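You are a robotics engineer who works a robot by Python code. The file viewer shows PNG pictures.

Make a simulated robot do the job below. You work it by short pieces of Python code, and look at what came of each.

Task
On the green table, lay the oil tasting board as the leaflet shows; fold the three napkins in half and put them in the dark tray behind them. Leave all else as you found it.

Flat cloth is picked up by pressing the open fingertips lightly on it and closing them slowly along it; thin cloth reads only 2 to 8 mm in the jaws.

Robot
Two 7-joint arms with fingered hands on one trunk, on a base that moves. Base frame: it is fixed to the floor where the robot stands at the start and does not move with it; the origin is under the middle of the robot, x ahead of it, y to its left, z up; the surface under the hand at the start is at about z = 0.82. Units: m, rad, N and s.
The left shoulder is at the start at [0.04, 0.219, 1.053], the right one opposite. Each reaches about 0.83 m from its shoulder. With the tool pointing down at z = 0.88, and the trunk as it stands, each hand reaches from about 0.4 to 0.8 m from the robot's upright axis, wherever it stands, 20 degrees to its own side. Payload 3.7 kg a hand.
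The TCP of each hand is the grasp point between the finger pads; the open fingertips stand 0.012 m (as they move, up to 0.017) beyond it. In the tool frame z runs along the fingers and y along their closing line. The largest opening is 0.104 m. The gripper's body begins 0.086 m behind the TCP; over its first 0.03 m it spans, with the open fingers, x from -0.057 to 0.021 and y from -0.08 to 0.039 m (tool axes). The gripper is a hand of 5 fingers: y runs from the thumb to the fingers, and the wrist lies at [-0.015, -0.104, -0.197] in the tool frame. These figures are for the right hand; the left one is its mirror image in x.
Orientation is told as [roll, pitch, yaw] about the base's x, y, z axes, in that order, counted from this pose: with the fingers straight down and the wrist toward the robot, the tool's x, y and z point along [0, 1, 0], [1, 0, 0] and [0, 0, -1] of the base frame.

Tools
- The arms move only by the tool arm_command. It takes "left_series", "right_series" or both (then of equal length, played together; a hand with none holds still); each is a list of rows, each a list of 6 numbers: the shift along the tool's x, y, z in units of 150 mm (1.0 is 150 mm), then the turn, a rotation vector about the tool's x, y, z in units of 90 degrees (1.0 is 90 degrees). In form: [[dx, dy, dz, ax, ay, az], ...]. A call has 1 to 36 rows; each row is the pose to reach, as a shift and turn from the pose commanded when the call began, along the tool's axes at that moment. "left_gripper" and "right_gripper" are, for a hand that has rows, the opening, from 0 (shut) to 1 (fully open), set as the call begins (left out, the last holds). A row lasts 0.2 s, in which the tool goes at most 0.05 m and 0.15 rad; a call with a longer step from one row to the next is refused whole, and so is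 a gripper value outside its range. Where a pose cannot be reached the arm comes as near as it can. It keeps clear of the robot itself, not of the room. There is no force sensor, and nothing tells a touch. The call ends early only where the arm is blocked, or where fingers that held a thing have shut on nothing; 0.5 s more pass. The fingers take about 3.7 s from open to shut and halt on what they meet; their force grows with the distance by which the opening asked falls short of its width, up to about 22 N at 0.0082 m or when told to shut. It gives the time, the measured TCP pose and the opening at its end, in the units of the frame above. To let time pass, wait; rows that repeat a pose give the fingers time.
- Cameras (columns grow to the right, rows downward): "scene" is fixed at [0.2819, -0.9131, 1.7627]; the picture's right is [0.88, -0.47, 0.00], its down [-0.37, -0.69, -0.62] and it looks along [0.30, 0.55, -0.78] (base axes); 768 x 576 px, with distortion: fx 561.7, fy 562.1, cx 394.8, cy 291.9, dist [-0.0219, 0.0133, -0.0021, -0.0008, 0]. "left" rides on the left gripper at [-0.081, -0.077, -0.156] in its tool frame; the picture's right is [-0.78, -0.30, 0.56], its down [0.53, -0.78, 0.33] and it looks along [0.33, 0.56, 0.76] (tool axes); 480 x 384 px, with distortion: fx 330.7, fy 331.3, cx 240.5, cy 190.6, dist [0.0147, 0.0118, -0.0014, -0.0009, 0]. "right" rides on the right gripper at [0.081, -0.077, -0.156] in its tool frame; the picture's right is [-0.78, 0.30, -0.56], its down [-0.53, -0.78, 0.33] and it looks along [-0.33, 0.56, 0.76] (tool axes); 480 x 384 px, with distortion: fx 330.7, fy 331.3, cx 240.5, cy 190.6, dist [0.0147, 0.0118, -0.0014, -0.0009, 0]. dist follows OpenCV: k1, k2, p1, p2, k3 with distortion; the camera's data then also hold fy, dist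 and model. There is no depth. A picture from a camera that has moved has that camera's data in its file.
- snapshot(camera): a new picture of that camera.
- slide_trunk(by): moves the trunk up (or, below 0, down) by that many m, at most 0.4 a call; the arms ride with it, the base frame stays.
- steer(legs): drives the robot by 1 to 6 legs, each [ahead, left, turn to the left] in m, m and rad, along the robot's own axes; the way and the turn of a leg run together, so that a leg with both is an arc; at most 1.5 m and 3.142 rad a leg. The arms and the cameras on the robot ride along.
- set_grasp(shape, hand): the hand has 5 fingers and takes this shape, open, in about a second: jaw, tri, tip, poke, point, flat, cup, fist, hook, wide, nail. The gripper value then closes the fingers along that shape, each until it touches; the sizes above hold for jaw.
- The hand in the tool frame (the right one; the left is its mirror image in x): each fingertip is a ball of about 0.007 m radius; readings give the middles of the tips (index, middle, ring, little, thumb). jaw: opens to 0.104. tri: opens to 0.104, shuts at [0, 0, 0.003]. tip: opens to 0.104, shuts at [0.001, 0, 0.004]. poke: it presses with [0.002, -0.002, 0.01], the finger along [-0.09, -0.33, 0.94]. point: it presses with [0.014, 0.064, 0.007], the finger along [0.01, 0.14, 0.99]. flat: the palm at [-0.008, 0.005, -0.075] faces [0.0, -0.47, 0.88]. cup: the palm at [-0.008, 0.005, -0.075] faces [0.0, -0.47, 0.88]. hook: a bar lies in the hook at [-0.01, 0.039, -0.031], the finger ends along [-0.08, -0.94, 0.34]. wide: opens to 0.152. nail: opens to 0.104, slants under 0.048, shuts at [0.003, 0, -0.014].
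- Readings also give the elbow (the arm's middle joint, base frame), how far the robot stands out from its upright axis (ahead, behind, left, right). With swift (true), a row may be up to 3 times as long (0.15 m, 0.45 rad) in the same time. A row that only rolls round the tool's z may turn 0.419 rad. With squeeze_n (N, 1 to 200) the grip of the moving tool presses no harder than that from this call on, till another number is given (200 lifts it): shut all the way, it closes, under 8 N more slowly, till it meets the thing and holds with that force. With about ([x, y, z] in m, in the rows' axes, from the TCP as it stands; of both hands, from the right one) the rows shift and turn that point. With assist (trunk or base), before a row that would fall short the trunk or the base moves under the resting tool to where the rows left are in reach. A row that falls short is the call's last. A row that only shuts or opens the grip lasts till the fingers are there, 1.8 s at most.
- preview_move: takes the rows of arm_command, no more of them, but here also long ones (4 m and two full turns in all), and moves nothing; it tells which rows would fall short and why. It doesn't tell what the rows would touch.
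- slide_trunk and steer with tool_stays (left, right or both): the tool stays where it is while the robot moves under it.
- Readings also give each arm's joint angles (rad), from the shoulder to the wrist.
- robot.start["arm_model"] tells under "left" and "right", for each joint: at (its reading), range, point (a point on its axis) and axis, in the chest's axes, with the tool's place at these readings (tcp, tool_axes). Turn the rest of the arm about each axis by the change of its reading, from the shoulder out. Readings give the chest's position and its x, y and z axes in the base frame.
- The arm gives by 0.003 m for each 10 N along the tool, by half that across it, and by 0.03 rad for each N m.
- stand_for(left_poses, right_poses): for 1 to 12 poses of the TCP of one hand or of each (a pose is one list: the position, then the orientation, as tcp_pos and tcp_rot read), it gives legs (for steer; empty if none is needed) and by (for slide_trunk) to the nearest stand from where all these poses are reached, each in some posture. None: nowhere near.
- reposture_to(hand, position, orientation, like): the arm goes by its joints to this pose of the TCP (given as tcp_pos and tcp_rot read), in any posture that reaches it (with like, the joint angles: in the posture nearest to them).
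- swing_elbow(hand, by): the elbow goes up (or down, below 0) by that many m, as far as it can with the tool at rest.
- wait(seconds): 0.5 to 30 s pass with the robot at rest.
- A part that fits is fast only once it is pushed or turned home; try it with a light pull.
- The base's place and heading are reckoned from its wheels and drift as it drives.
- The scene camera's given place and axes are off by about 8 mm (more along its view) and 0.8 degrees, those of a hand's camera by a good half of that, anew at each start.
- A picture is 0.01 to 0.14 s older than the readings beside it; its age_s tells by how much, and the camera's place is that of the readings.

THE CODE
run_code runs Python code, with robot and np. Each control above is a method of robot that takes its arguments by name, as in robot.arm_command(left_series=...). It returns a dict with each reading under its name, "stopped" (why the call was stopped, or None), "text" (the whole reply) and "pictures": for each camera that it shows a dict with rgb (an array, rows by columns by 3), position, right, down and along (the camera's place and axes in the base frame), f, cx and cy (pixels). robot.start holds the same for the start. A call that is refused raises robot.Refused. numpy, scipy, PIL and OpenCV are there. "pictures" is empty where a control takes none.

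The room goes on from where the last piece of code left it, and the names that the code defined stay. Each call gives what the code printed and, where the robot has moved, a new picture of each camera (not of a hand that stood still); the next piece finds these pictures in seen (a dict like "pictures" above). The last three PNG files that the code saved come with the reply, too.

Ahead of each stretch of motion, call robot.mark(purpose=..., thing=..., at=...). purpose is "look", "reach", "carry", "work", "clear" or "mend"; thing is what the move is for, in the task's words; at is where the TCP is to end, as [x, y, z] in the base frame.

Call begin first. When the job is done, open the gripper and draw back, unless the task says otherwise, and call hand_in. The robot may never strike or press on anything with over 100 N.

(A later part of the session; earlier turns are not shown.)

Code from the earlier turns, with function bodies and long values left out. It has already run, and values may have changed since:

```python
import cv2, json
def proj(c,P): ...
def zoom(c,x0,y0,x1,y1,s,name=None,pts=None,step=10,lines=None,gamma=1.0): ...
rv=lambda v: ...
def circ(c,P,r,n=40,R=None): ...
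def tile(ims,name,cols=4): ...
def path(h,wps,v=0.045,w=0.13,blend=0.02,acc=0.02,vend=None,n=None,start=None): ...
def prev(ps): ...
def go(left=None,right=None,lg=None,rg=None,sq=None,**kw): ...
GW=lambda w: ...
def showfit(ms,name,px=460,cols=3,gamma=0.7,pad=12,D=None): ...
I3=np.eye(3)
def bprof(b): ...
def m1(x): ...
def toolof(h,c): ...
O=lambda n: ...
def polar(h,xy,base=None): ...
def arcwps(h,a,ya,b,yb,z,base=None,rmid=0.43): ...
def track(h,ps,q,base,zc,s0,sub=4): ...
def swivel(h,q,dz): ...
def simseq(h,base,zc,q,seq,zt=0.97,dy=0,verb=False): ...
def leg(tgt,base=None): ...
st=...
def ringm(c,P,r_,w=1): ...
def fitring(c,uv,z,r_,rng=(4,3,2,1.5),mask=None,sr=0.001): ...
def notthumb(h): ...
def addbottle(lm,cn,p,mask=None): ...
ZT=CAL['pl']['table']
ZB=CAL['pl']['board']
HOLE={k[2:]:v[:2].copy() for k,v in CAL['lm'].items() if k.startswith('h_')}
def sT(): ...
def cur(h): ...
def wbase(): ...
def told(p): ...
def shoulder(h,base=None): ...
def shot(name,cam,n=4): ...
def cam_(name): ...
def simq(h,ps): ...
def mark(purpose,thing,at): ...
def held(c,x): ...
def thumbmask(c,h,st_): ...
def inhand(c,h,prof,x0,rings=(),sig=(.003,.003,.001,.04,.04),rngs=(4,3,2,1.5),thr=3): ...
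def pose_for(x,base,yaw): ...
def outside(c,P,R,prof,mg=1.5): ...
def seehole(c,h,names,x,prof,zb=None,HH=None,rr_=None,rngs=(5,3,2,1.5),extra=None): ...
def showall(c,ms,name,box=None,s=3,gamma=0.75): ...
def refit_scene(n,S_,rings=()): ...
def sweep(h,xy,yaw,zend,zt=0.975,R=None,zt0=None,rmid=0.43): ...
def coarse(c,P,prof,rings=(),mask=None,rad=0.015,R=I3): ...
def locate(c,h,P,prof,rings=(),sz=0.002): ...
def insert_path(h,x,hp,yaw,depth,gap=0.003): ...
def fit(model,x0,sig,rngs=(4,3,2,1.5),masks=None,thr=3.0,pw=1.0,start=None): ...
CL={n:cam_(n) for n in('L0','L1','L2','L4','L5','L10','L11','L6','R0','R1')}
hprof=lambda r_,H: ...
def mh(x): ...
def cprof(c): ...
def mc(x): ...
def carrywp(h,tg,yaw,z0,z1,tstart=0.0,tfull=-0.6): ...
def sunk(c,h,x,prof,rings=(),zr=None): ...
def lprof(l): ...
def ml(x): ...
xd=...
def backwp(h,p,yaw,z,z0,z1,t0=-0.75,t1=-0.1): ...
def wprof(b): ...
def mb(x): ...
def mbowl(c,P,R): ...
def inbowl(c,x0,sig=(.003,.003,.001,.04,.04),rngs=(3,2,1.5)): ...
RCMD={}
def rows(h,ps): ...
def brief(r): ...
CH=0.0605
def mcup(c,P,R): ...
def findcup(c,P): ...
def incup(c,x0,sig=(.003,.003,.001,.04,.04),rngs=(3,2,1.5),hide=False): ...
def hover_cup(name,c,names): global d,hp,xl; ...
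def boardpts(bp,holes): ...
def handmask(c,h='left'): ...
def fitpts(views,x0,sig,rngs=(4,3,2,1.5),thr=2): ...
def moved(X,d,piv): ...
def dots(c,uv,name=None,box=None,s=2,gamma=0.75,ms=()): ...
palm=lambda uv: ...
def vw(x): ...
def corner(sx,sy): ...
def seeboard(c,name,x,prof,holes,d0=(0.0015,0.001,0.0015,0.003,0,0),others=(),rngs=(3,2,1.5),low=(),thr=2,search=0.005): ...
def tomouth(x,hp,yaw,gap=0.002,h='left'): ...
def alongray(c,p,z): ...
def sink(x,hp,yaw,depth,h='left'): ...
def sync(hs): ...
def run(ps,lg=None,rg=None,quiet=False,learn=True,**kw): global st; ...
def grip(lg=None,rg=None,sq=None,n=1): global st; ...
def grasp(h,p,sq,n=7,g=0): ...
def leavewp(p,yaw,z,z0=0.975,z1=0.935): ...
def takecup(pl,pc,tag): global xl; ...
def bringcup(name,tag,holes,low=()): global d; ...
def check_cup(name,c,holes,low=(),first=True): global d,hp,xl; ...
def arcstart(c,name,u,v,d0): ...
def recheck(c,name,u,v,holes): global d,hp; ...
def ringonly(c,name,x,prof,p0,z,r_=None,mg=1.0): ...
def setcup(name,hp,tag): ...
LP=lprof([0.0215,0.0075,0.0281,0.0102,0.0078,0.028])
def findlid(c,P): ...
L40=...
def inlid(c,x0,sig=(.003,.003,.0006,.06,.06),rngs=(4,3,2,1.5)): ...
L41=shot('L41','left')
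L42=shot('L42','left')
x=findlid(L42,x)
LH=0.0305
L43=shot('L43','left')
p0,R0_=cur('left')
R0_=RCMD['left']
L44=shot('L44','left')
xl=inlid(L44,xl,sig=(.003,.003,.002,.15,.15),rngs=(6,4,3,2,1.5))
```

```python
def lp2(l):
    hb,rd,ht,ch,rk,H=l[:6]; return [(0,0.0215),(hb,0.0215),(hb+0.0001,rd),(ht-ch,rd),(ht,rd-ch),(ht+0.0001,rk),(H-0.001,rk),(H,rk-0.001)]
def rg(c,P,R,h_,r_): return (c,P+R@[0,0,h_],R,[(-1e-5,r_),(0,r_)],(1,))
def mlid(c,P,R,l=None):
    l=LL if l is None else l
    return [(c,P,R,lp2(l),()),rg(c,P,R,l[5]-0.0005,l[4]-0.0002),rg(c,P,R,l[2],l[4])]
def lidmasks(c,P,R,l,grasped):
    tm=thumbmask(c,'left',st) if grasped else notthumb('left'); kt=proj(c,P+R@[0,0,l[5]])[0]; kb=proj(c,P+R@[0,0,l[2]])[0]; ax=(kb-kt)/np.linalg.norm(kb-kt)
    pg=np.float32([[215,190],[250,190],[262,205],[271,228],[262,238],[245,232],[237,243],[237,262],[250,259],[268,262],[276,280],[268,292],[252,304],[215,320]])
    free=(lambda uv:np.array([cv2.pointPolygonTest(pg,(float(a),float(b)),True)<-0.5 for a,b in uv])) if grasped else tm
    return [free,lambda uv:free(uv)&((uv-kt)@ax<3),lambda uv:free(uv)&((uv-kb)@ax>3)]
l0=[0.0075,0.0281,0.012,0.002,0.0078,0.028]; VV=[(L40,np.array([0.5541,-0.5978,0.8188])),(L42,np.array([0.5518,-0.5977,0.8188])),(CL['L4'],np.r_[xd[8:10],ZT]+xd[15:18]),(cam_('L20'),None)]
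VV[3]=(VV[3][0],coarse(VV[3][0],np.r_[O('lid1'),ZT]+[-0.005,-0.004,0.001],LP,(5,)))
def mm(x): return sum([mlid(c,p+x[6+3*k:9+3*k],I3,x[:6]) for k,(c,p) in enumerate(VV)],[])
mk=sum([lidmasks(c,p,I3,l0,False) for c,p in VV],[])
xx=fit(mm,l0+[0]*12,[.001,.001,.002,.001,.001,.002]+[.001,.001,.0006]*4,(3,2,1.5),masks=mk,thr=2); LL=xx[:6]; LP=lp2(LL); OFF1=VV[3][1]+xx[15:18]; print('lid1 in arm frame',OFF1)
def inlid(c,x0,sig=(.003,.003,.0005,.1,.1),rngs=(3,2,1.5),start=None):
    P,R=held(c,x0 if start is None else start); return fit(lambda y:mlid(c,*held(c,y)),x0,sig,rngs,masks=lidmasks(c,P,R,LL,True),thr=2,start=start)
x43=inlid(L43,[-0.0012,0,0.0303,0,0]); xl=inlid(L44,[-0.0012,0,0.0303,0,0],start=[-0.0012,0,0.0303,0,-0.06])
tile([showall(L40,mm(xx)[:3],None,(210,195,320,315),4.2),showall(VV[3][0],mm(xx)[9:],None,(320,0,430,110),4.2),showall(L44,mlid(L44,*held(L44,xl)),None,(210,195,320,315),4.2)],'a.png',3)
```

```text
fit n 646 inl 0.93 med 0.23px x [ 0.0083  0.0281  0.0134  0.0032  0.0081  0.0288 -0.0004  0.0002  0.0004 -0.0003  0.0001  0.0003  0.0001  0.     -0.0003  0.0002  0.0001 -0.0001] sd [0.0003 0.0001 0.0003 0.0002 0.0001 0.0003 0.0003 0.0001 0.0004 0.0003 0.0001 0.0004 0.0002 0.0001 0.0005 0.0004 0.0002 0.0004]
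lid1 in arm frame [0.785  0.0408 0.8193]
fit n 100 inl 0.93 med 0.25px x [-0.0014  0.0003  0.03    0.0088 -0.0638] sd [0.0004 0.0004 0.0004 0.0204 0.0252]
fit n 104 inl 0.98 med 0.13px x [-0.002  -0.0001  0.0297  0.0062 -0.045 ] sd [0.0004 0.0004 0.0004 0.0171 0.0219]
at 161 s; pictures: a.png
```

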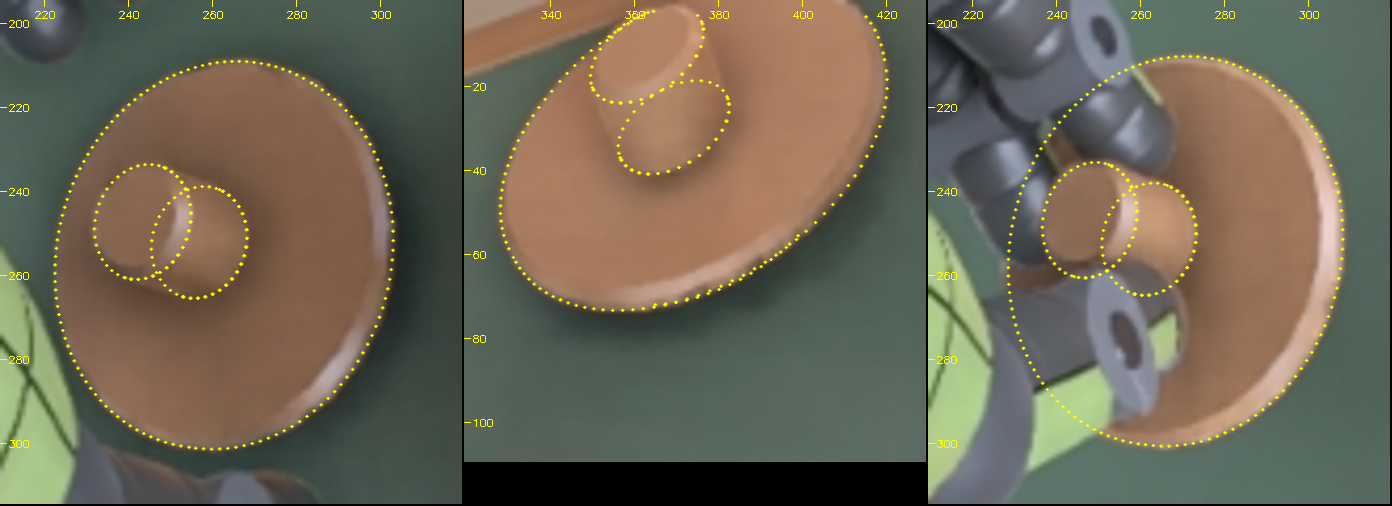

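```python
ZCUP=ZB-0.0118; YLP=-1.2
def hoverlid(name,tag,wp_fn,dxy=(0.002,0.0005,0.001)):
    tg=pose_for(xl,np.r_[HOLE[name],ZCUP+CH+0.012]+dxy,YLP)
    pl=path('left',wp_fn(tg),vend=0.008,blend=0.014,v=0.047,w=0.14); simq('left',pl); print(np.array([p for p,R in pl])[-9:])
    mark('carry','lid',tg[0]-[0,0,0.02])
    if len(pl)<=36 and prev({'left':pl}):
        run({'left':pl}); return shot(tag,'left')
def seecup(c,name,p0=None):
    global xl
    xl=inlid(c,np.r_[xl[:2],0.0299,0,0],start=xl); P,R=held(c,xl); om=outside(c,P,R,LP,1.5); hm=handmask(c); mk=lambda uv:om(uv)&hm(uv)
    p0=np.r_[HOLE[name],ZCUP]+[0.002,0.0005,0.001] if p0 is None else p0
    rim=circ(c,p0+[0,0,CH],0.0262).astype(np.float32); hp_=np.r_[p0[:2],ZB+0.001]; hole=circ(c,hp_,0.0255).astype(np.float32); u0=proj(c,p0+[0,0,0.03])[0]; ax=proj(c,p0)[0]-u0; ax/=np.linalg.norm(ax)
    x=fit(lambda y:mcup(c,y,I3),p0,[.003,.003,.0007],(4,3,2,1.5),masks=[lambda uv:mk(uv)&((uv-u0)@ax<22),mk],thr=2)
    print('lid-rim mm',((P-x-[0,0,CH])*1000).round(1),'axis',R[:,2])
    tile([zoom(c,210,190,370,340,4,gamma=0.75),showall(c,mcup(c,x,I3)+mlid(c,P,R)[:1],None,(210,190,370,340),4)],'a.png',2); return x
p0,R0_=cur('left')
L45=hoverlid('c3','L45',lambda tg:[(np.r_[p0[:2],0.987],RCMD['left']),(np.r_[tg[0][:2],0.987],tg[1]),tg])
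xcup=seecup(L45,'c3')
```

```text
sim left n 12 err 0.0002 min elbow z 1.12 lim 0.55 end [ 1.43  0.15 -1.54  1.65  0.87 -1.25  1.  ] [ 0.48 -0.43  1.13]
[[ 0.5081 -0.6449  0.987 ]
 [ 0.4768 -0.6786  0.987 ]
 [ 0.4455 -0.7123  0.987 ]
 [ 0.416  -0.744   0.987 ]
 [ 0.3918 -0.7701  0.9867]
 [ 0.3766 -0.7865  0.9741]
 [ 0.3754 -0.7876  0.9539]
 [ 0.3754 -0.7877  0.9412]
 [ 0.3754 -0.7877  0.9361]]
preview 12 rows: ['every row is in reach']
  left miss mm [0.  0.2 0.2] rot [-0.002  0.005 -0.001]
t 164.7 stopped None base [0.0551, -0.4097, -0.611] chest z 1.1699
  left [ 0.3755 -0.7874  0.9362] [ 0.04  -0.006 -1.201] w 0.0072 q [1.456, 0.157, -1.553, 1.658, 0.888, -1.237, 1.019] el [0.488, -0.4091, 1.1342]
fit n 108 inl 0.97 med 0.13px x [-0.0024  0.0001  0.0294 -0.0219 -0.046 ] sd [0.0004 0.0003 0.0004 0.0165 0.0212]
fit n 93 inl 0.96 med 0.13px x [ 0.3762 -0.7878  0.8338] sd [0.0003 0.0001 0.0006]
lid-rim mm [-1.7 -0.3 12.5] axis [-0.0042  0.0287  0.9996]
at 165 s; pictures: scene, left, a.png
```

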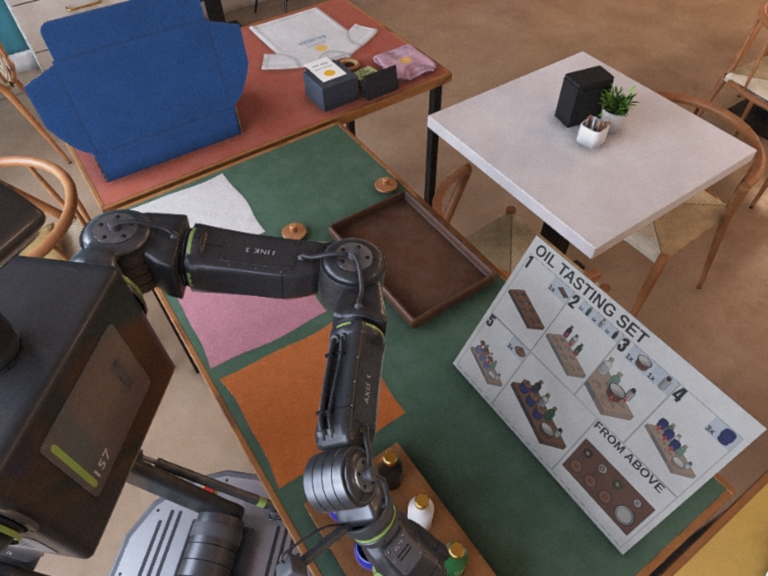

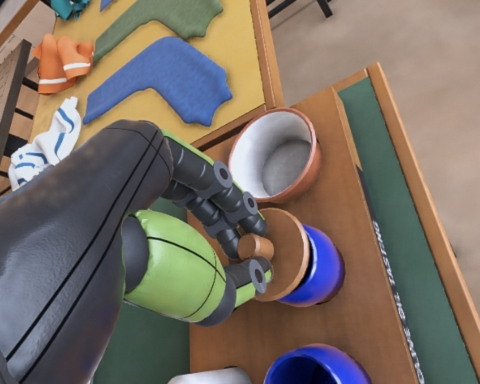

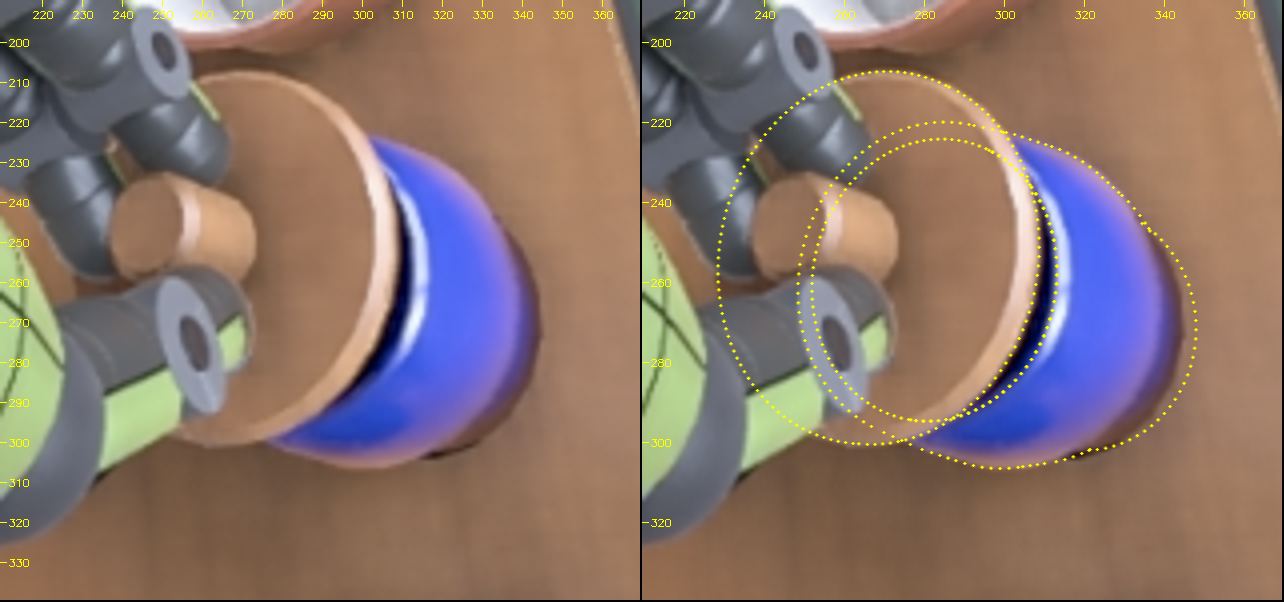

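```python
def setlid(xcup,tag):
    rim=xcup+[0,0,CH]; p0,R0_=cur('left'); b=p0+R0_@xl[:3]; R=RCMD['left']; D=rim-b-[0,0,0.008]
    run({'left':[(p0+D*[s,s,sz],R) for s,sz in((0.7,0.1),(1,0.3),(1,0.55),(1,0.78),(1,0.94),(1,1))]},learn=False)
    c=shot(tag,'left'); x2=inlid(c,np.r_[xl[:2],0.0299,0,0],sig=(.003,.003,.003,.1,.1),start=xl); P,R=held(c,x2); print('lid-rim mm',((P-rim)*1000).round(1),'axis',R[:,2],st['left_fingertips'])
    tile([zoom(c,210,190,370,340,4,gamma=0.75),showall(c,mcup(c,xcup,I3)+mlid(c,P,R)[:1],None,(210,190,370,340),4)],'a.png',2); return P-rim
e=setlid(xcup,'L46')
```

```text
left miss mm [-0.2 -0.8  1.1] rot [-0.003  0.004 -0.   ]
t 166.2 stopped None base [0.0551, -0.4097, -0.611] chest z 1.17
  left [ 0.377  -0.7879  0.9168] [ 0.039 -0.008 -1.201] w 0.0072 q [1.419, 0.159, -1.574, 1.646, 0.846, -1.21, 1.025] el [0.4868, -0.4081, 1.1229]
fit n 100 inl 0.98 med 0.12px x [-0.0021 -0.0004  0.0273 -0.0108 -0.0212] sd [0.0004 0.0004 0.0007 0.0181 0.0231]
lid-rim mm [-0.2 -0.3 -4.8] axis [-0.0233  0.0111  0.9997] [[-0.0091, 0.0086, 0.0051], [0.009, 0.0056, 0.003], [0.0249, -0.0033, -0.0657], [0.038, -0.0054, -0.0708], [0.0002, -0.0136, 0.0017]]
at 166 s; pictures: scene, left, a.png
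```

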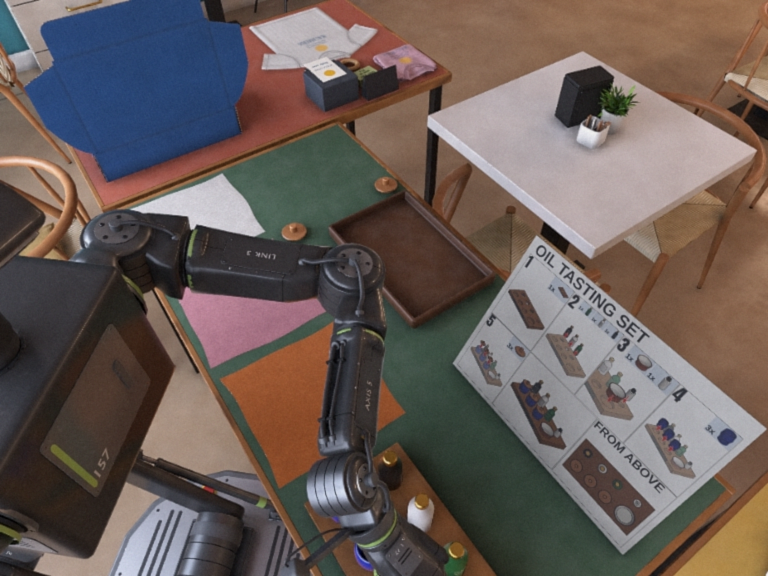

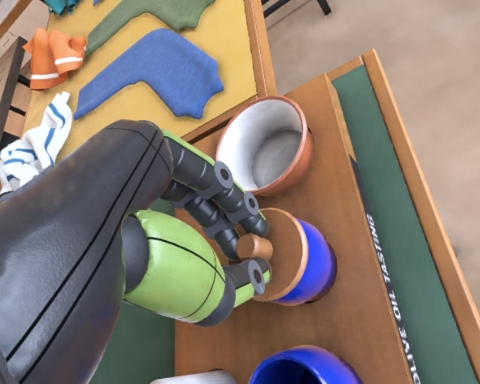

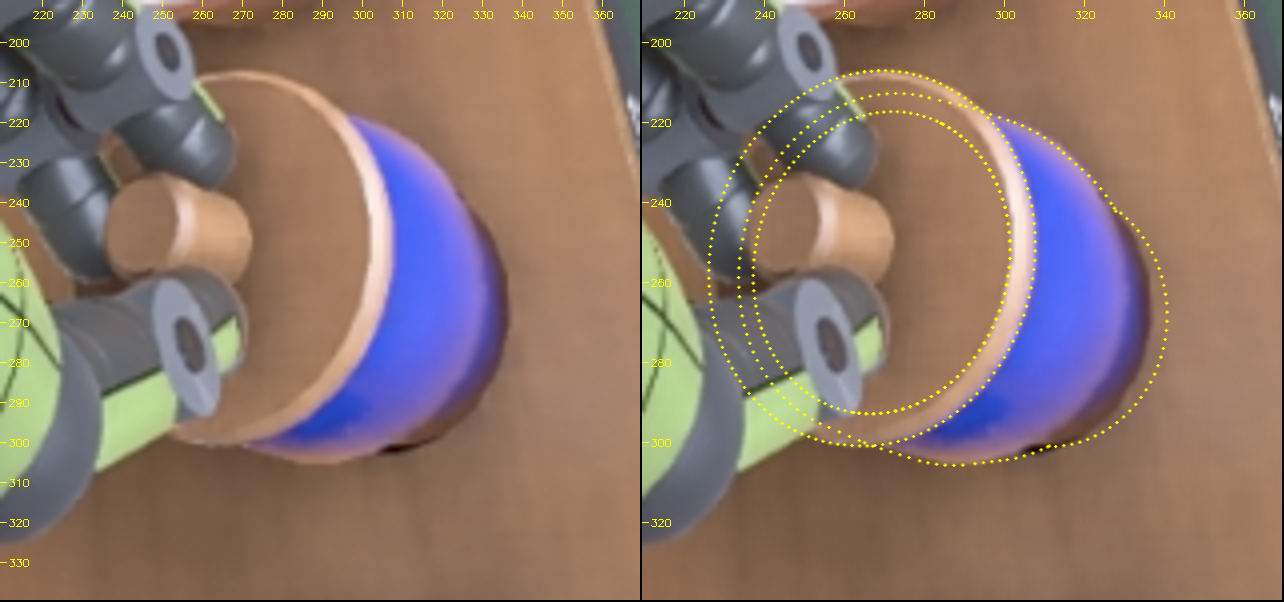

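```python
def releaselid(xcup,tag,w=0.04):
    mark('clear','lid',cur('left')[0]); grip(lg=GW(w)); c=shot(tag,'left'); rim=xcup+[0,0,CH]; P0_=rim-[0,0,0.006]
    tm=thumbmask(c,'left',st); hm=handmask(c); mk=lidmasks(c,P0_,I3,LL,False); tp=[proj(c,c['tcp']+c['R']@np.array(t))[0] for t in st['left_fingertips'][:2]]
    fr=lambda uv:tm(uv)&np.all([np.linalg.norm(uv-u,axis=1)>16 for u in tp],0)&((uv[:,0]>262)|(uv[:,1]>228))
    y=fit(lambda y:mlid(c,y[:3],rv([y[3],y[4],0])),[*P0_,0,0],[.003,.003,.003,.08,.08],(3,2,1.5),masks=[(lambda uv,m=m:m(uv)&fr(uv)) for m in mk],thr=2); print('lid-rim mm',((y[:3]-rim)*1000).round(1),'tilt',y[3:])
    tile([zoom(c,210,190,370,340,4,gamma=0.75),showall(c,mlid(c,y[:3],rv([y[3],y[4],0])),None,(210,190,370,340),4)],'b.png',2); return y[:3]-rim,y[3:]
releaselid(xcup,'L47')
```

```text
t 167.7 stopped None base [0.0551, -0.4097, -0.611] chest z 1.1699
  left [ 0.3773 -0.787   0.9159] [ 0.039 -0.007 -1.201] w 0.0407 q [1.417, 0.161, -1.574, 1.649, 0.846, -1.211, 1.025] el [0.4873, -0.4079, 1.1219]
left [[-0.0084, 0.0275, 0.0038], [0.0083, 0.0271, 0.0042], [0.0254, -0.0063, -0.0555], [0.0372, -0.0081, -0.0627], [0.0001, -0.0275, 0.0032]]
fit n 134 inl 0.99 med 0.14px x [ 0.3757 -0.7875  0.8892 -0.0105 -0.0111] sd [0.0004 0.0003 0.0005 0.0099 0.0075]
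lid-rim mm [-0.5  0.3 -5.1] tilt [-0.0105 -0.0111]
at 168 s; pictures: scene, left, b.png
```

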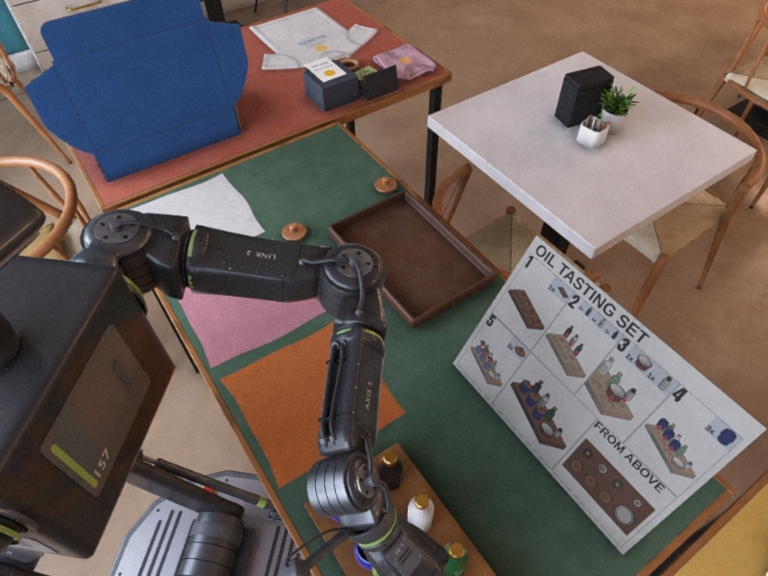

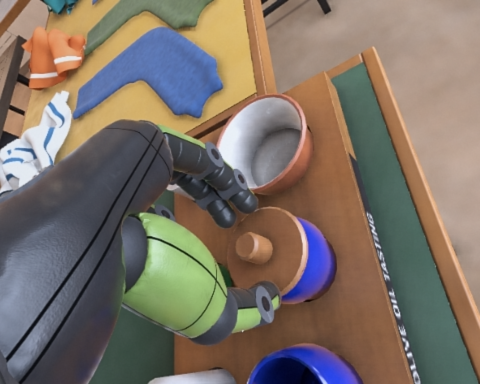

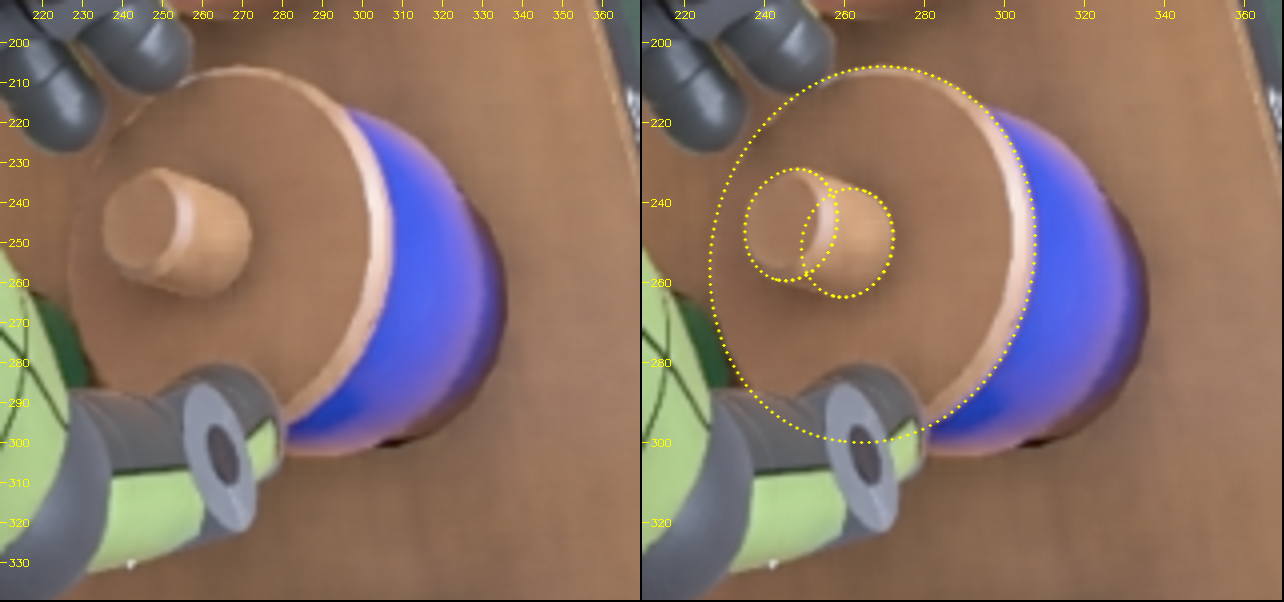

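```python
def findlid(c,P):
    mk=lidmasks(c,P,I3,LL,False); tm=thumbmask(c,'left',st); tp=[proj(c,c['tcp']+c['R']@np.array(t))[0] for t in st['left_fingertips'][:2]]
    fr=lambda uv:tm(uv)&np.all([np.linalg.norm(uv-u,axis=1)>16 for u in tp],0)
    p=coarse(c,P,LP,(6,),fr,rad=0.010); mk=lidmasks(c,p,I3,LL,False)
    return fit(lambda y:mlid(c,y,I3),np.r_[p[:2],P[2]],[.004,.004,.001],(3,2,1.5),masks=[(lambda uv,m=m:m(uv)&fr(uv)) for m in mk],thr=2)
def takelid(pd,yaw,tag):
    global xl
    pl=path('left',leavewp(pd,yaw,pd[2]+0.034,z0=0.98,z1=0.915),vend=0.007,blend=0.014,v=0.047,w=0.14); simq('left',pl); print(np.array([p for p,R in pl])[[0,1,2,3,4,5,6,7,8,-6,-5,-4,-3,-2,-1]])
    mark('reach','lid',pd+[0,0,LH])
    if not prev({'left':pl}): return
    run({'left':pl}); c=shot(tag+'a','left'); x=findlid(c,pd); t=c['R'].T@(x-c['tcp']); print('in tool',t)
    im=showall(c,mlid(c,x,I3),None,(200,185,330,320),4)
    if np.linalg.norm(t[:2])>0.009 or abs(x[2]-pd[2])>0.003: tile([im],'a.png',1); return
    grasp('left',x+[0,0,LH]-c['R']@[-0.0005,-0.0005,0],10,n=8)
    c=shot(tag+'b','left'); xl=inlid(c,[-0.0012,0,c['tcp'][2]-x[2],0,0],rngs=(4,3,2,1.5))
    tile([im,showall(c,mlid(c,*held(c,xl)),None,(200,185,330,320),4)],'a.png',2)
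takelid(np.r_[O('lid2'),ZT]+[-0.004,-0.004,0.0005],0.72,'L48')
```

```text
sim left n 26 err 0.0002 min elbow z 1.13 lim 0.22 end [ 1.36  2.28 -1.97  2.15  0.6  -0.97  1.68] [0.21 0.05 1.2 ]
[[ 0.3773 -0.787   0.9275]
 [ 0.3774 -0.7866  0.9584]
 [ 0.3855 -0.7555  0.98  ]
 [ 0.3972 -0.7109  0.98  ]
 [ 0.4107 -0.6668  0.98  ]
 [ 0.4369 -0.6289  0.98  ]
 [ 0.4676 -0.5945  0.98  ]
 [ 0.5006 -0.5622  0.9795]
 [ 0.5311 -0.5277  0.9768]
 [ 0.544  -0.0304  0.915 ]
 [ 0.5255 -0.0061  0.91  ]
 [ 0.5218 -0.0013  0.8867]
 [ 0.5217 -0.0012  0.8687]
 [ 0.5217 -0.0012  0.8575]
 [ 0.5217 -0.0012  0.8529]]
preview 26 rows: ['every row is in reach']
  left miss mm [-2.  -1.5  0.3] rot [-0.    -0.001 -0.007]
t 174.0 stopped None base [0.055, -0.4097, -0.611] chest z 1.1714
  left [ 0.5197 -0.0027  0.8531] [-0.001 -0.001  0.713] w 0.0407 q [1.353, 2.276, -1.969, 2.157, 0.59, -0.962, 1.698] el [0.2049, 0.0629, 1.2059]
fit n 134 inl 0.94 med 0.18px x [ 0.522  -0.001   0.8191] sd [0.0001 0.0002 0.0004]
in tool [-0.0002  0.0028  0.034 ]
  left miss mm [ 0.   0.  -0.1] rot [ 0.    -0.001 -0.008]
t 176.1 stopped None base [0.055, -0.4097, -0.611] chest z 1.1714
  left [ 0.5221 -0.0003  0.8496] [-0.001 -0.001  0.713] w 0.0047 q [1.358, 2.267, -1.979, 2.14, 0.585, -0.951, 1.7] el [0.2079, 0.0629, 1.2039]
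[[-0.0085, 0.0079, 0.0052], [0.0088, 0.0068, 0.0042], [0.0252, -0.0061, -0.0588], [0.0359, -0.0073, -0.0661], [0.0004, -0.0156, 0.0027]]
fit n 104 inl 0.95 med 0.14px x [ 0.0006 -0.0016  0.0304  0.018  -0.0139] sd [0.0004 0.0003 0.0004 0.0173 0.0192]
at 176 s; pictures: scene, left, a.png
```

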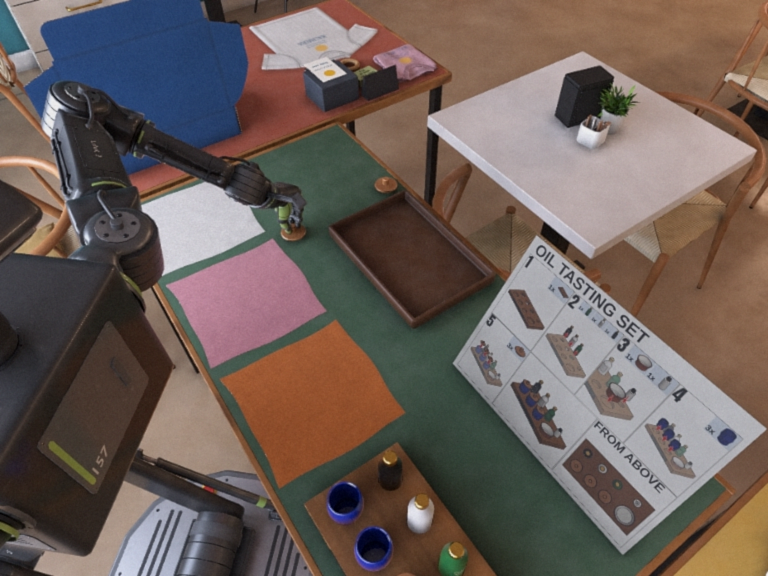

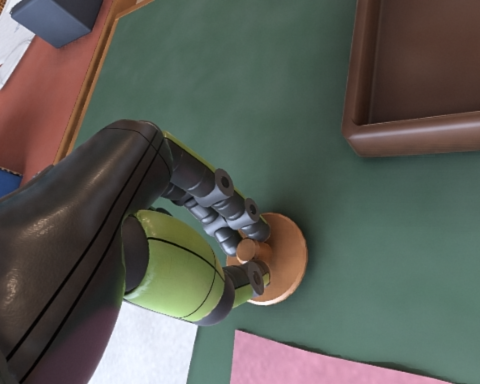

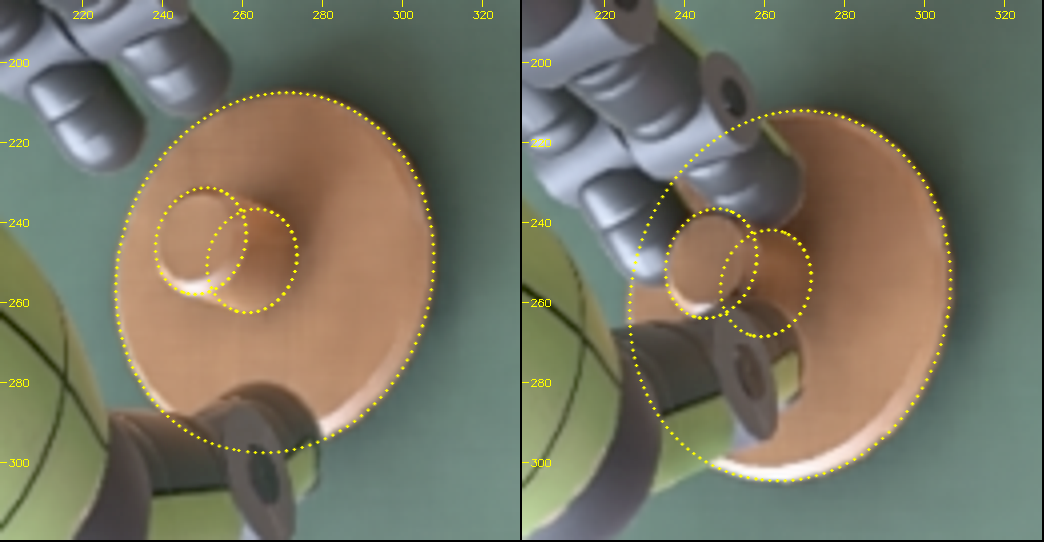

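```python
def setlid(xcup,tag):
    rim=xcup+[0,0,CH]; p0,R0_=cur('left'); b=p0+R0_@xl[:3]; R=RCMD['left']; D=rim-b-[0,0,0.0068]
    run({'left':[(p0+D*[s,s,sz],R) for s,sz in((0.7,0.1),(1,0.3),(1,0.55),(1,0.78),(1,0.94),(1,1))]},learn=False)
    c=shot(tag,'left'); x2=inlid(c,np.r_[xl[:2],0.0299,0,0],sig=(.003,.003,.003,.1,.1),start=xl); P,R=held(c,x2); print('lid-rim mm',((P-rim)*1000).round(1),'axis',R[:,2],st['left_fingertips'])
    tile([zoom(c,210,190,370,340,4,gamma=0.75),showall(c,mcup(c,xcup,I3)+mlid(c,P,R)[:1],None,(210,190,370,340),4)],'a.png',2); return P-rim
xl[3:]*=0.5
L49=hoverlid('c2','L49',lambda tg:carrywp('left',tg,YLP,0.905,0.987,0.5,-0.55),dxy=(0.003,0.0005,0.001))
xcup=seecup(L49,'c2')
```

```text
sim left n 24 err 0.0002 min elbow z 1.12 lim 0.23 end [ 1.39  0.37 -1.52  1.99  0.84 -1.31  1.1 ] [ 0.51 -0.36  1.12]
[[ 0.4942 -0.5666  0.987 ]
 [ 0.4607 -0.5975  0.987 ]
 [ 0.4259 -0.627   0.987 ]
 [ 0.399  -0.6598  0.987 ]
 [ 0.38   -0.6893  0.9867]
 [ 0.3682 -0.7077  0.9741]
 [ 0.3673 -0.7091  0.9542]
 [ 0.3673 -0.7092  0.9417]
 [ 0.3673 -0.7092  0.9367]]
preview 24 rows: ['every row is in reach']
  left miss mm [0.7 1.5 0.3] rot [ 0.003 -0.     0.   ]
t 182.1 stopped None base [0.0551, -0.4097, -0.611] chest z 1.1713
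  left [ 0.368  -0.7077  0.937 ] [ 0.008 -0.006 -1.2  ] w 0.0043 q [1.393, 0.372, -1.511, 1.997, 0.838, -1.325, 1.105] el [0.5129, -0.3458, 1.12]
fit n 107 inl 0.94 med 0.12px x [ 0.0006 -0.0019  0.0301 -0.0192  0.022 ] sd [0.0004 0.0003 0.0004 0.0185 0.0247]
fit n 103 inl 0.92 med 0.21px x [ 0.3668 -0.7077  0.8337] sd [0.0002 0.0001 0.0006]
lid-rim mm [ 1.4  1.9 12.6] axis [-0.0372  0.0123  0.9992]
at 182 s; pictures: scene, left, a.png
```

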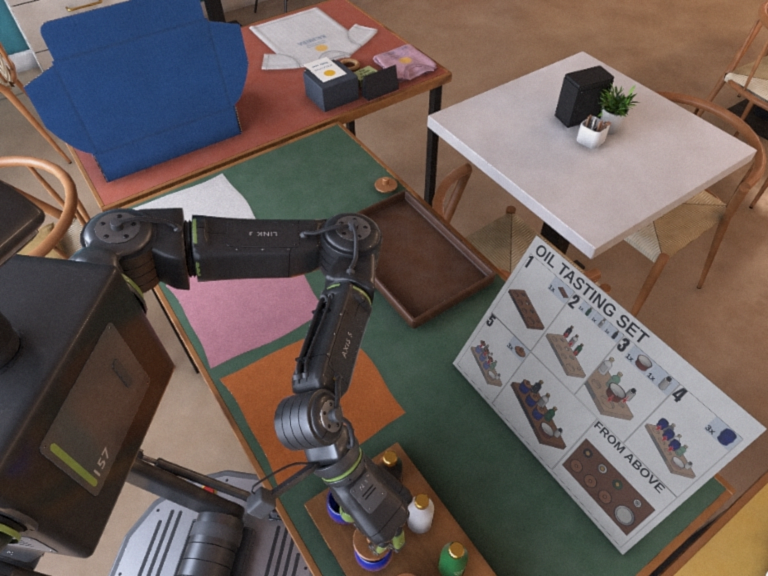

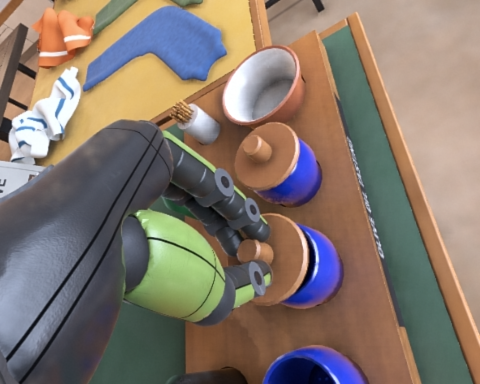

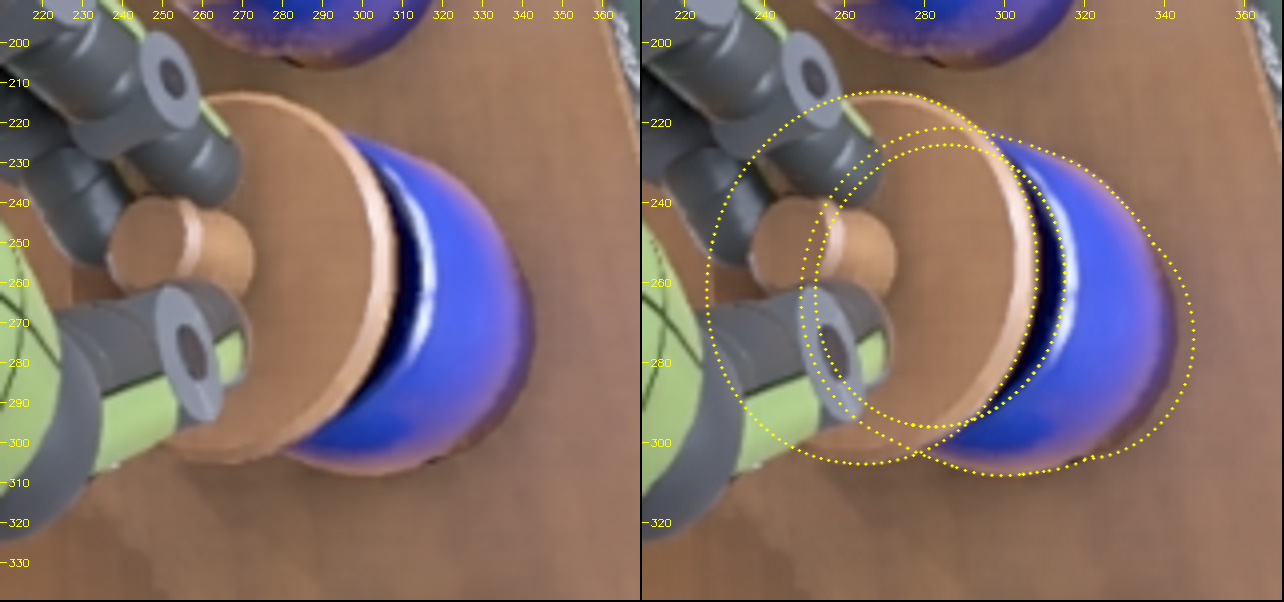

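```python
e=setlid(xcup,'L50')
if e[2]<-0.0035:
    e,t=releaselid(xcup,'L51')
    if e[2]<-0.0035 and np.linalg.norm(t)<0.04 and np.linalg.norm(e[:2])<0.002: takelid(OFF1,0.5,'L52')
```

```text
left miss mm [ 0.2 -1.   1.5] rot [ 0.001 -0.001 -0.   ]
t 183.8 stopped None base [0.0551, -0.4097, -0.611] chest z 1.1714
  left [ 0.3668 -0.7105  0.919 ] [ 0.008 -0.008 -1.2  ] w 0.004 q [1.356, 0.363, -1.534, 1.977, 0.789, -1.302, 1.11] el [0.51, -0.347, 1.1081]
fit n 109 inl 0.95 med 0.14px x [ 0.0004 -0.001   0.0306 -0.0266 -0.0132] sd [0.0004 0.0003 0.0006 0.0184 0.0229]
lid-rim mm [ 0.2 -2.  -6. ] axis [-0.0074  0.0341  0.9994] [[-0.0098, 0.0063, 0.0049], [0.008, 0.0067, 0.0041], [0.0247, -0.0044, -0.0661], [0.0377, -0.0054, -0.0702], [-0.0002, -0.0144, 0.0018]]
t 185.4 stopped None base [0.0551, -0.4097, -0.611] chest z 1.1713
  left [ 0.3673 -0.7097  0.9169] [ 0.008 -0.006 -1.2  ] w 0.0403 q [1.354, 0.367, -1.536, 1.979, 0.785, -1.3, 1.11] el [0.5099, -0.346, 1.1069]
left [[-0.0096, 0.028, 0.0042], [0.0079, 0.0278, 0.0043], [0.0248, -0.0069, -0.0556], [0.0368, -0.0078, -0.0618], [-0.0003, -0.0285, 0.003]]
fit n 132 inl 0.93 med 0.13px x [ 0.3675 -0.7079  0.889  -0.006  -0.0088] sd [0.0004 0.0003 0.0006 0.0094 0.0072]
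lid-rim mm [ 0.6 -0.2 -5.3] tilt [-0.006  -0.0088]
sim left n 26 err 0.0002 min elbow z 1.11 lim 0.31 end [ 1.14  1.56 -1.64  0.97  1.37 -0.63  0.8 ] [ 0.41 -0.02  1.16]
[[ 0.3673 -0.7097  0.9283]
 [ 0.3675 -0.7094  0.9585]
 [ 0.3887 -0.6859  0.9799]
 [ 0.4195 -0.6522  0.98  ]
 [ 0.452  -0.62    0.98  ]
 [ 0.4842 -0.5876  0.98  ]
 [ 0.5155 -0.5544  0.9792]
 [ 0.5438 -0.5188  0.974 ]
 [ 0.5686 -0.4814  0.9658]
 [ 0.768   0.0099  0.915 ]
 [ 0.7823  0.0359  0.9095]
 [ 0.785   0.0408  0.8865]
 [ 0.785   0.0408  0.8688]
 [ 0.785   0.0408  0.8578]
 [ 0.785   0.0408  0.8533]]
preview 26 rows: ['every row is in reach']
  left miss mm [-0.4 -1.4  1.1] rot [ 0.001  0.001 -0.005]
t 191.7 stopped None base [0.0551, -0.4097, -0.611] chest z 1.1723
  left [0.7846 0.0394 0.8544] [0.001 0.    0.495] w 0.0403 q [1.1, 1.569, -1.592, 0.983, 1.365, -0.637, 0.81] el [0.4111, -0.0041, 1.1632]
fit n 151 inl 0.96 med 0.25px x [0.7839 0.0405 0.8185] sd [0.0001 0.0002 0.0004]
in tool [ 0.0013 -0.0001  0.0359]
  left miss mm [-0.1 -0.5 -0.1] rot [-0.001  0.001 -0.004]
t 193.7 stopped None base [0.055, -0.4097, -0.611] chest z 1.1723
  left [0.784  0.0407 0.8489] [0.    0.    0.495] w 0.0054 q [1.087, 1.56, -1.602, 0.97, 1.379, -0.618, 0.808] el [0.413, -0.005, 1.1622]
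[[-0.01, 0.0082, 0.0045], [0.0088, 0.009, 0.0038], [0.0247, -0.0076, -0.0605], [0.0351, -0.0074, -0.0672], [0.0003, -0.0127, 0.003]]
fit n 76 inl 0.71 med 0.41px x [-0.0027 -0.0026  0.0305  0.1546 -0.0191] sd [0.0005 0.0004 0.0004 0.0195 0.0265]
at 194 s; pictures: scene, left, b.png, a.png
```

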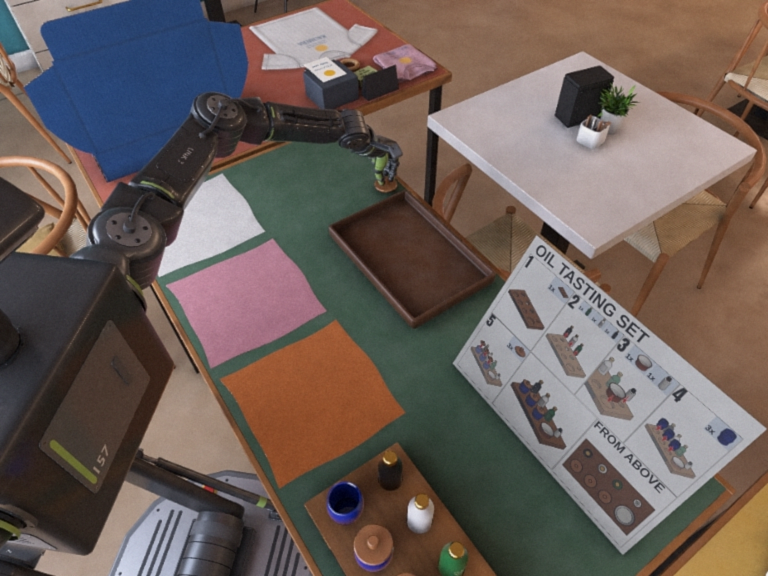

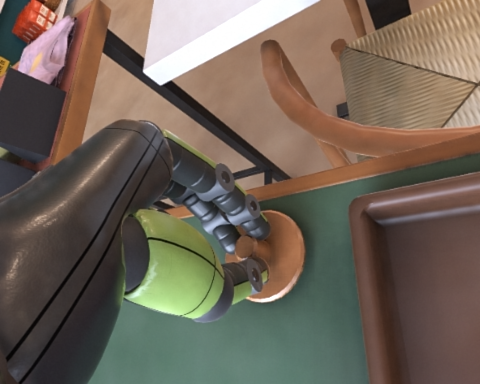

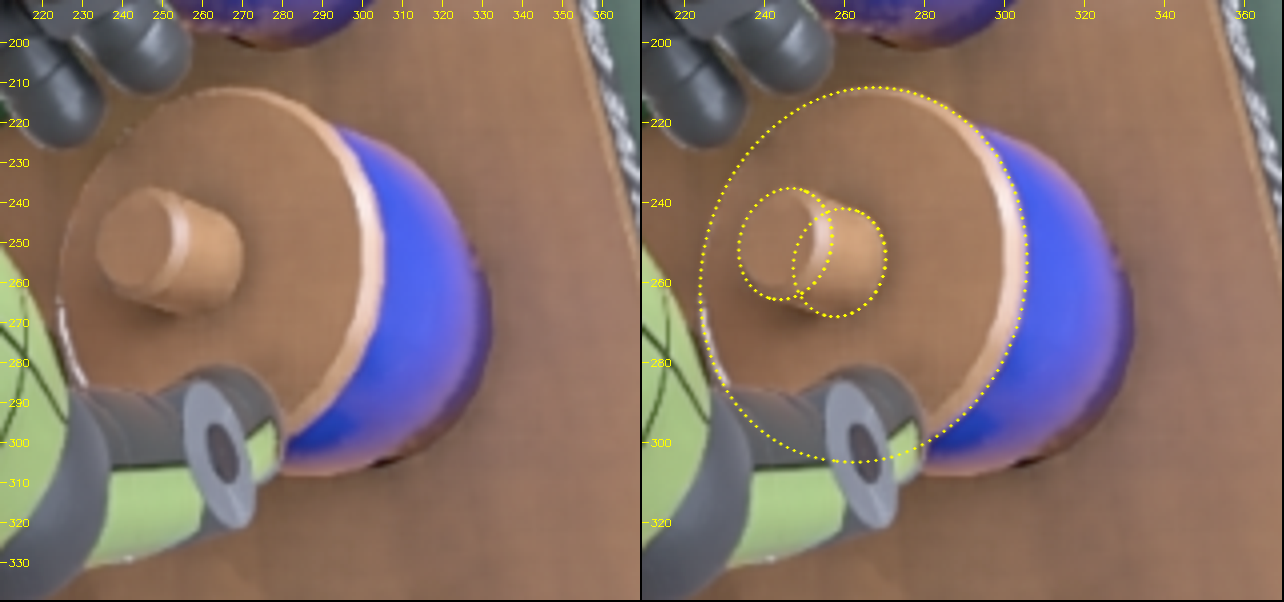

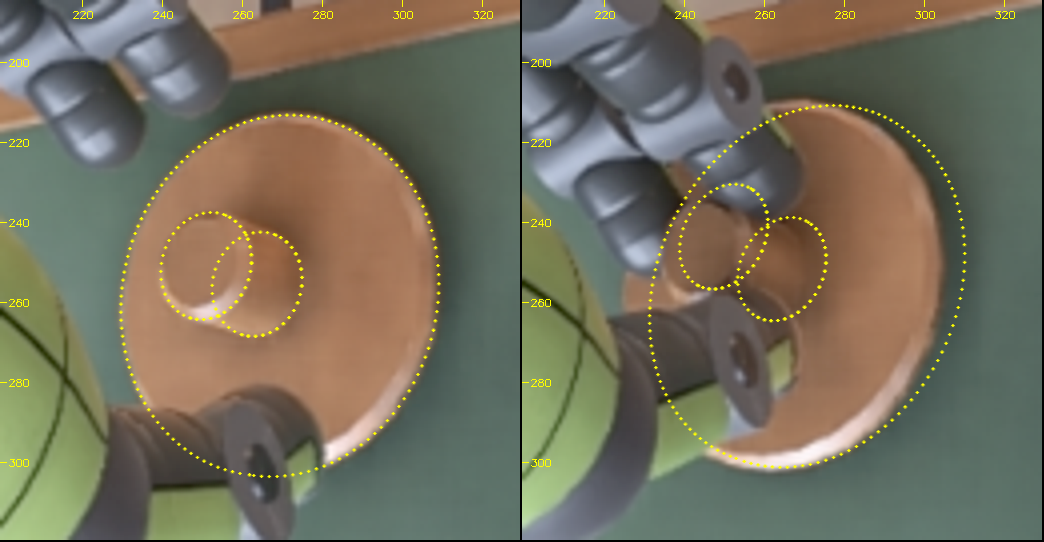

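```python
c=cam_('L52b'); xl=inlid(c,[0.0012,0,0.0304,0,0],rngs=(3,2,1.5)); xl[3:]=np.clip(xl[3:]*0.5,-0.02,0.02)
showall(c,mlid(c,*held(c,xl)),'b.png',(200,185,330,320),3)
L53=hoverlid('c1','L53',lambda tg:carrywp('left',tg,YLP,0.91,0.987,0.2,-0.55),dxy=(0.002,0.0,0.001))
xcup=seecup(L53,'c1')
```

```text
fit n 96 inl 0.97 med 0.19px x [ 0.0003 -0.0001  0.0301  0.0454 -0.0496] sd [0.0004 0.0003 0.0004 0.017  0.0201]
sim left n 24 err 0.0002 min elbow z 1.10 lim 0.20 end [ 1.31  0.56 -1.48  2.3   0.76 -1.42  1.16] [ 0.52 -0.3   1.1 ]
[[ 0.5279 -0.5329  0.987 ]
 [ 0.4959 -0.5669  0.987 ]
 [ 0.4589 -0.595   0.987 ]
 [ 0.4187 -0.6138  0.987 ]
 [ 0.383  -0.6224  0.9868]
 [ 0.3593 -0.6271  0.9755]
 [ 0.3573 -0.6275  0.9547]
 [ 0.3573 -0.6275  0.9417]
 [ 0.3573 -0.6275  0.9364]]
preview 24 rows: ['every row is in reach']
  left miss mm [0.6 1.5 0.4] rot [-0.002  0.003 -0.   ]
t 199.5 stopped None base [0.0551, -0.4097, -0.611] chest z 1.1715
  left [ 0.3579 -0.626   0.9368] [ 0.017 -0.02  -1.2  ] w 0.0043 q [1.356, 0.571, -1.513, 2.311, 0.775, -1.4, 1.189] el [0.525, -0.2832, 1.114]
fit n 100 inl 0.96 med 0.15px x [ 0.0013 -0.0005  0.0302  0.0048  0.0225] sd [0.0004 0.0004 0.0004 0.0202 0.0222]
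fit n 97 inl 0.92 med 0.13px x [ 0.3592 -0.6276  0.8337] sd [0.0002 0.0001 0.0006]
lid-rim mm [ 0.4  2.2 12.5] axis [-0.0421  0.0003  0.9991]
at 200 s; pictures: scene, left, b.png, a.png
```

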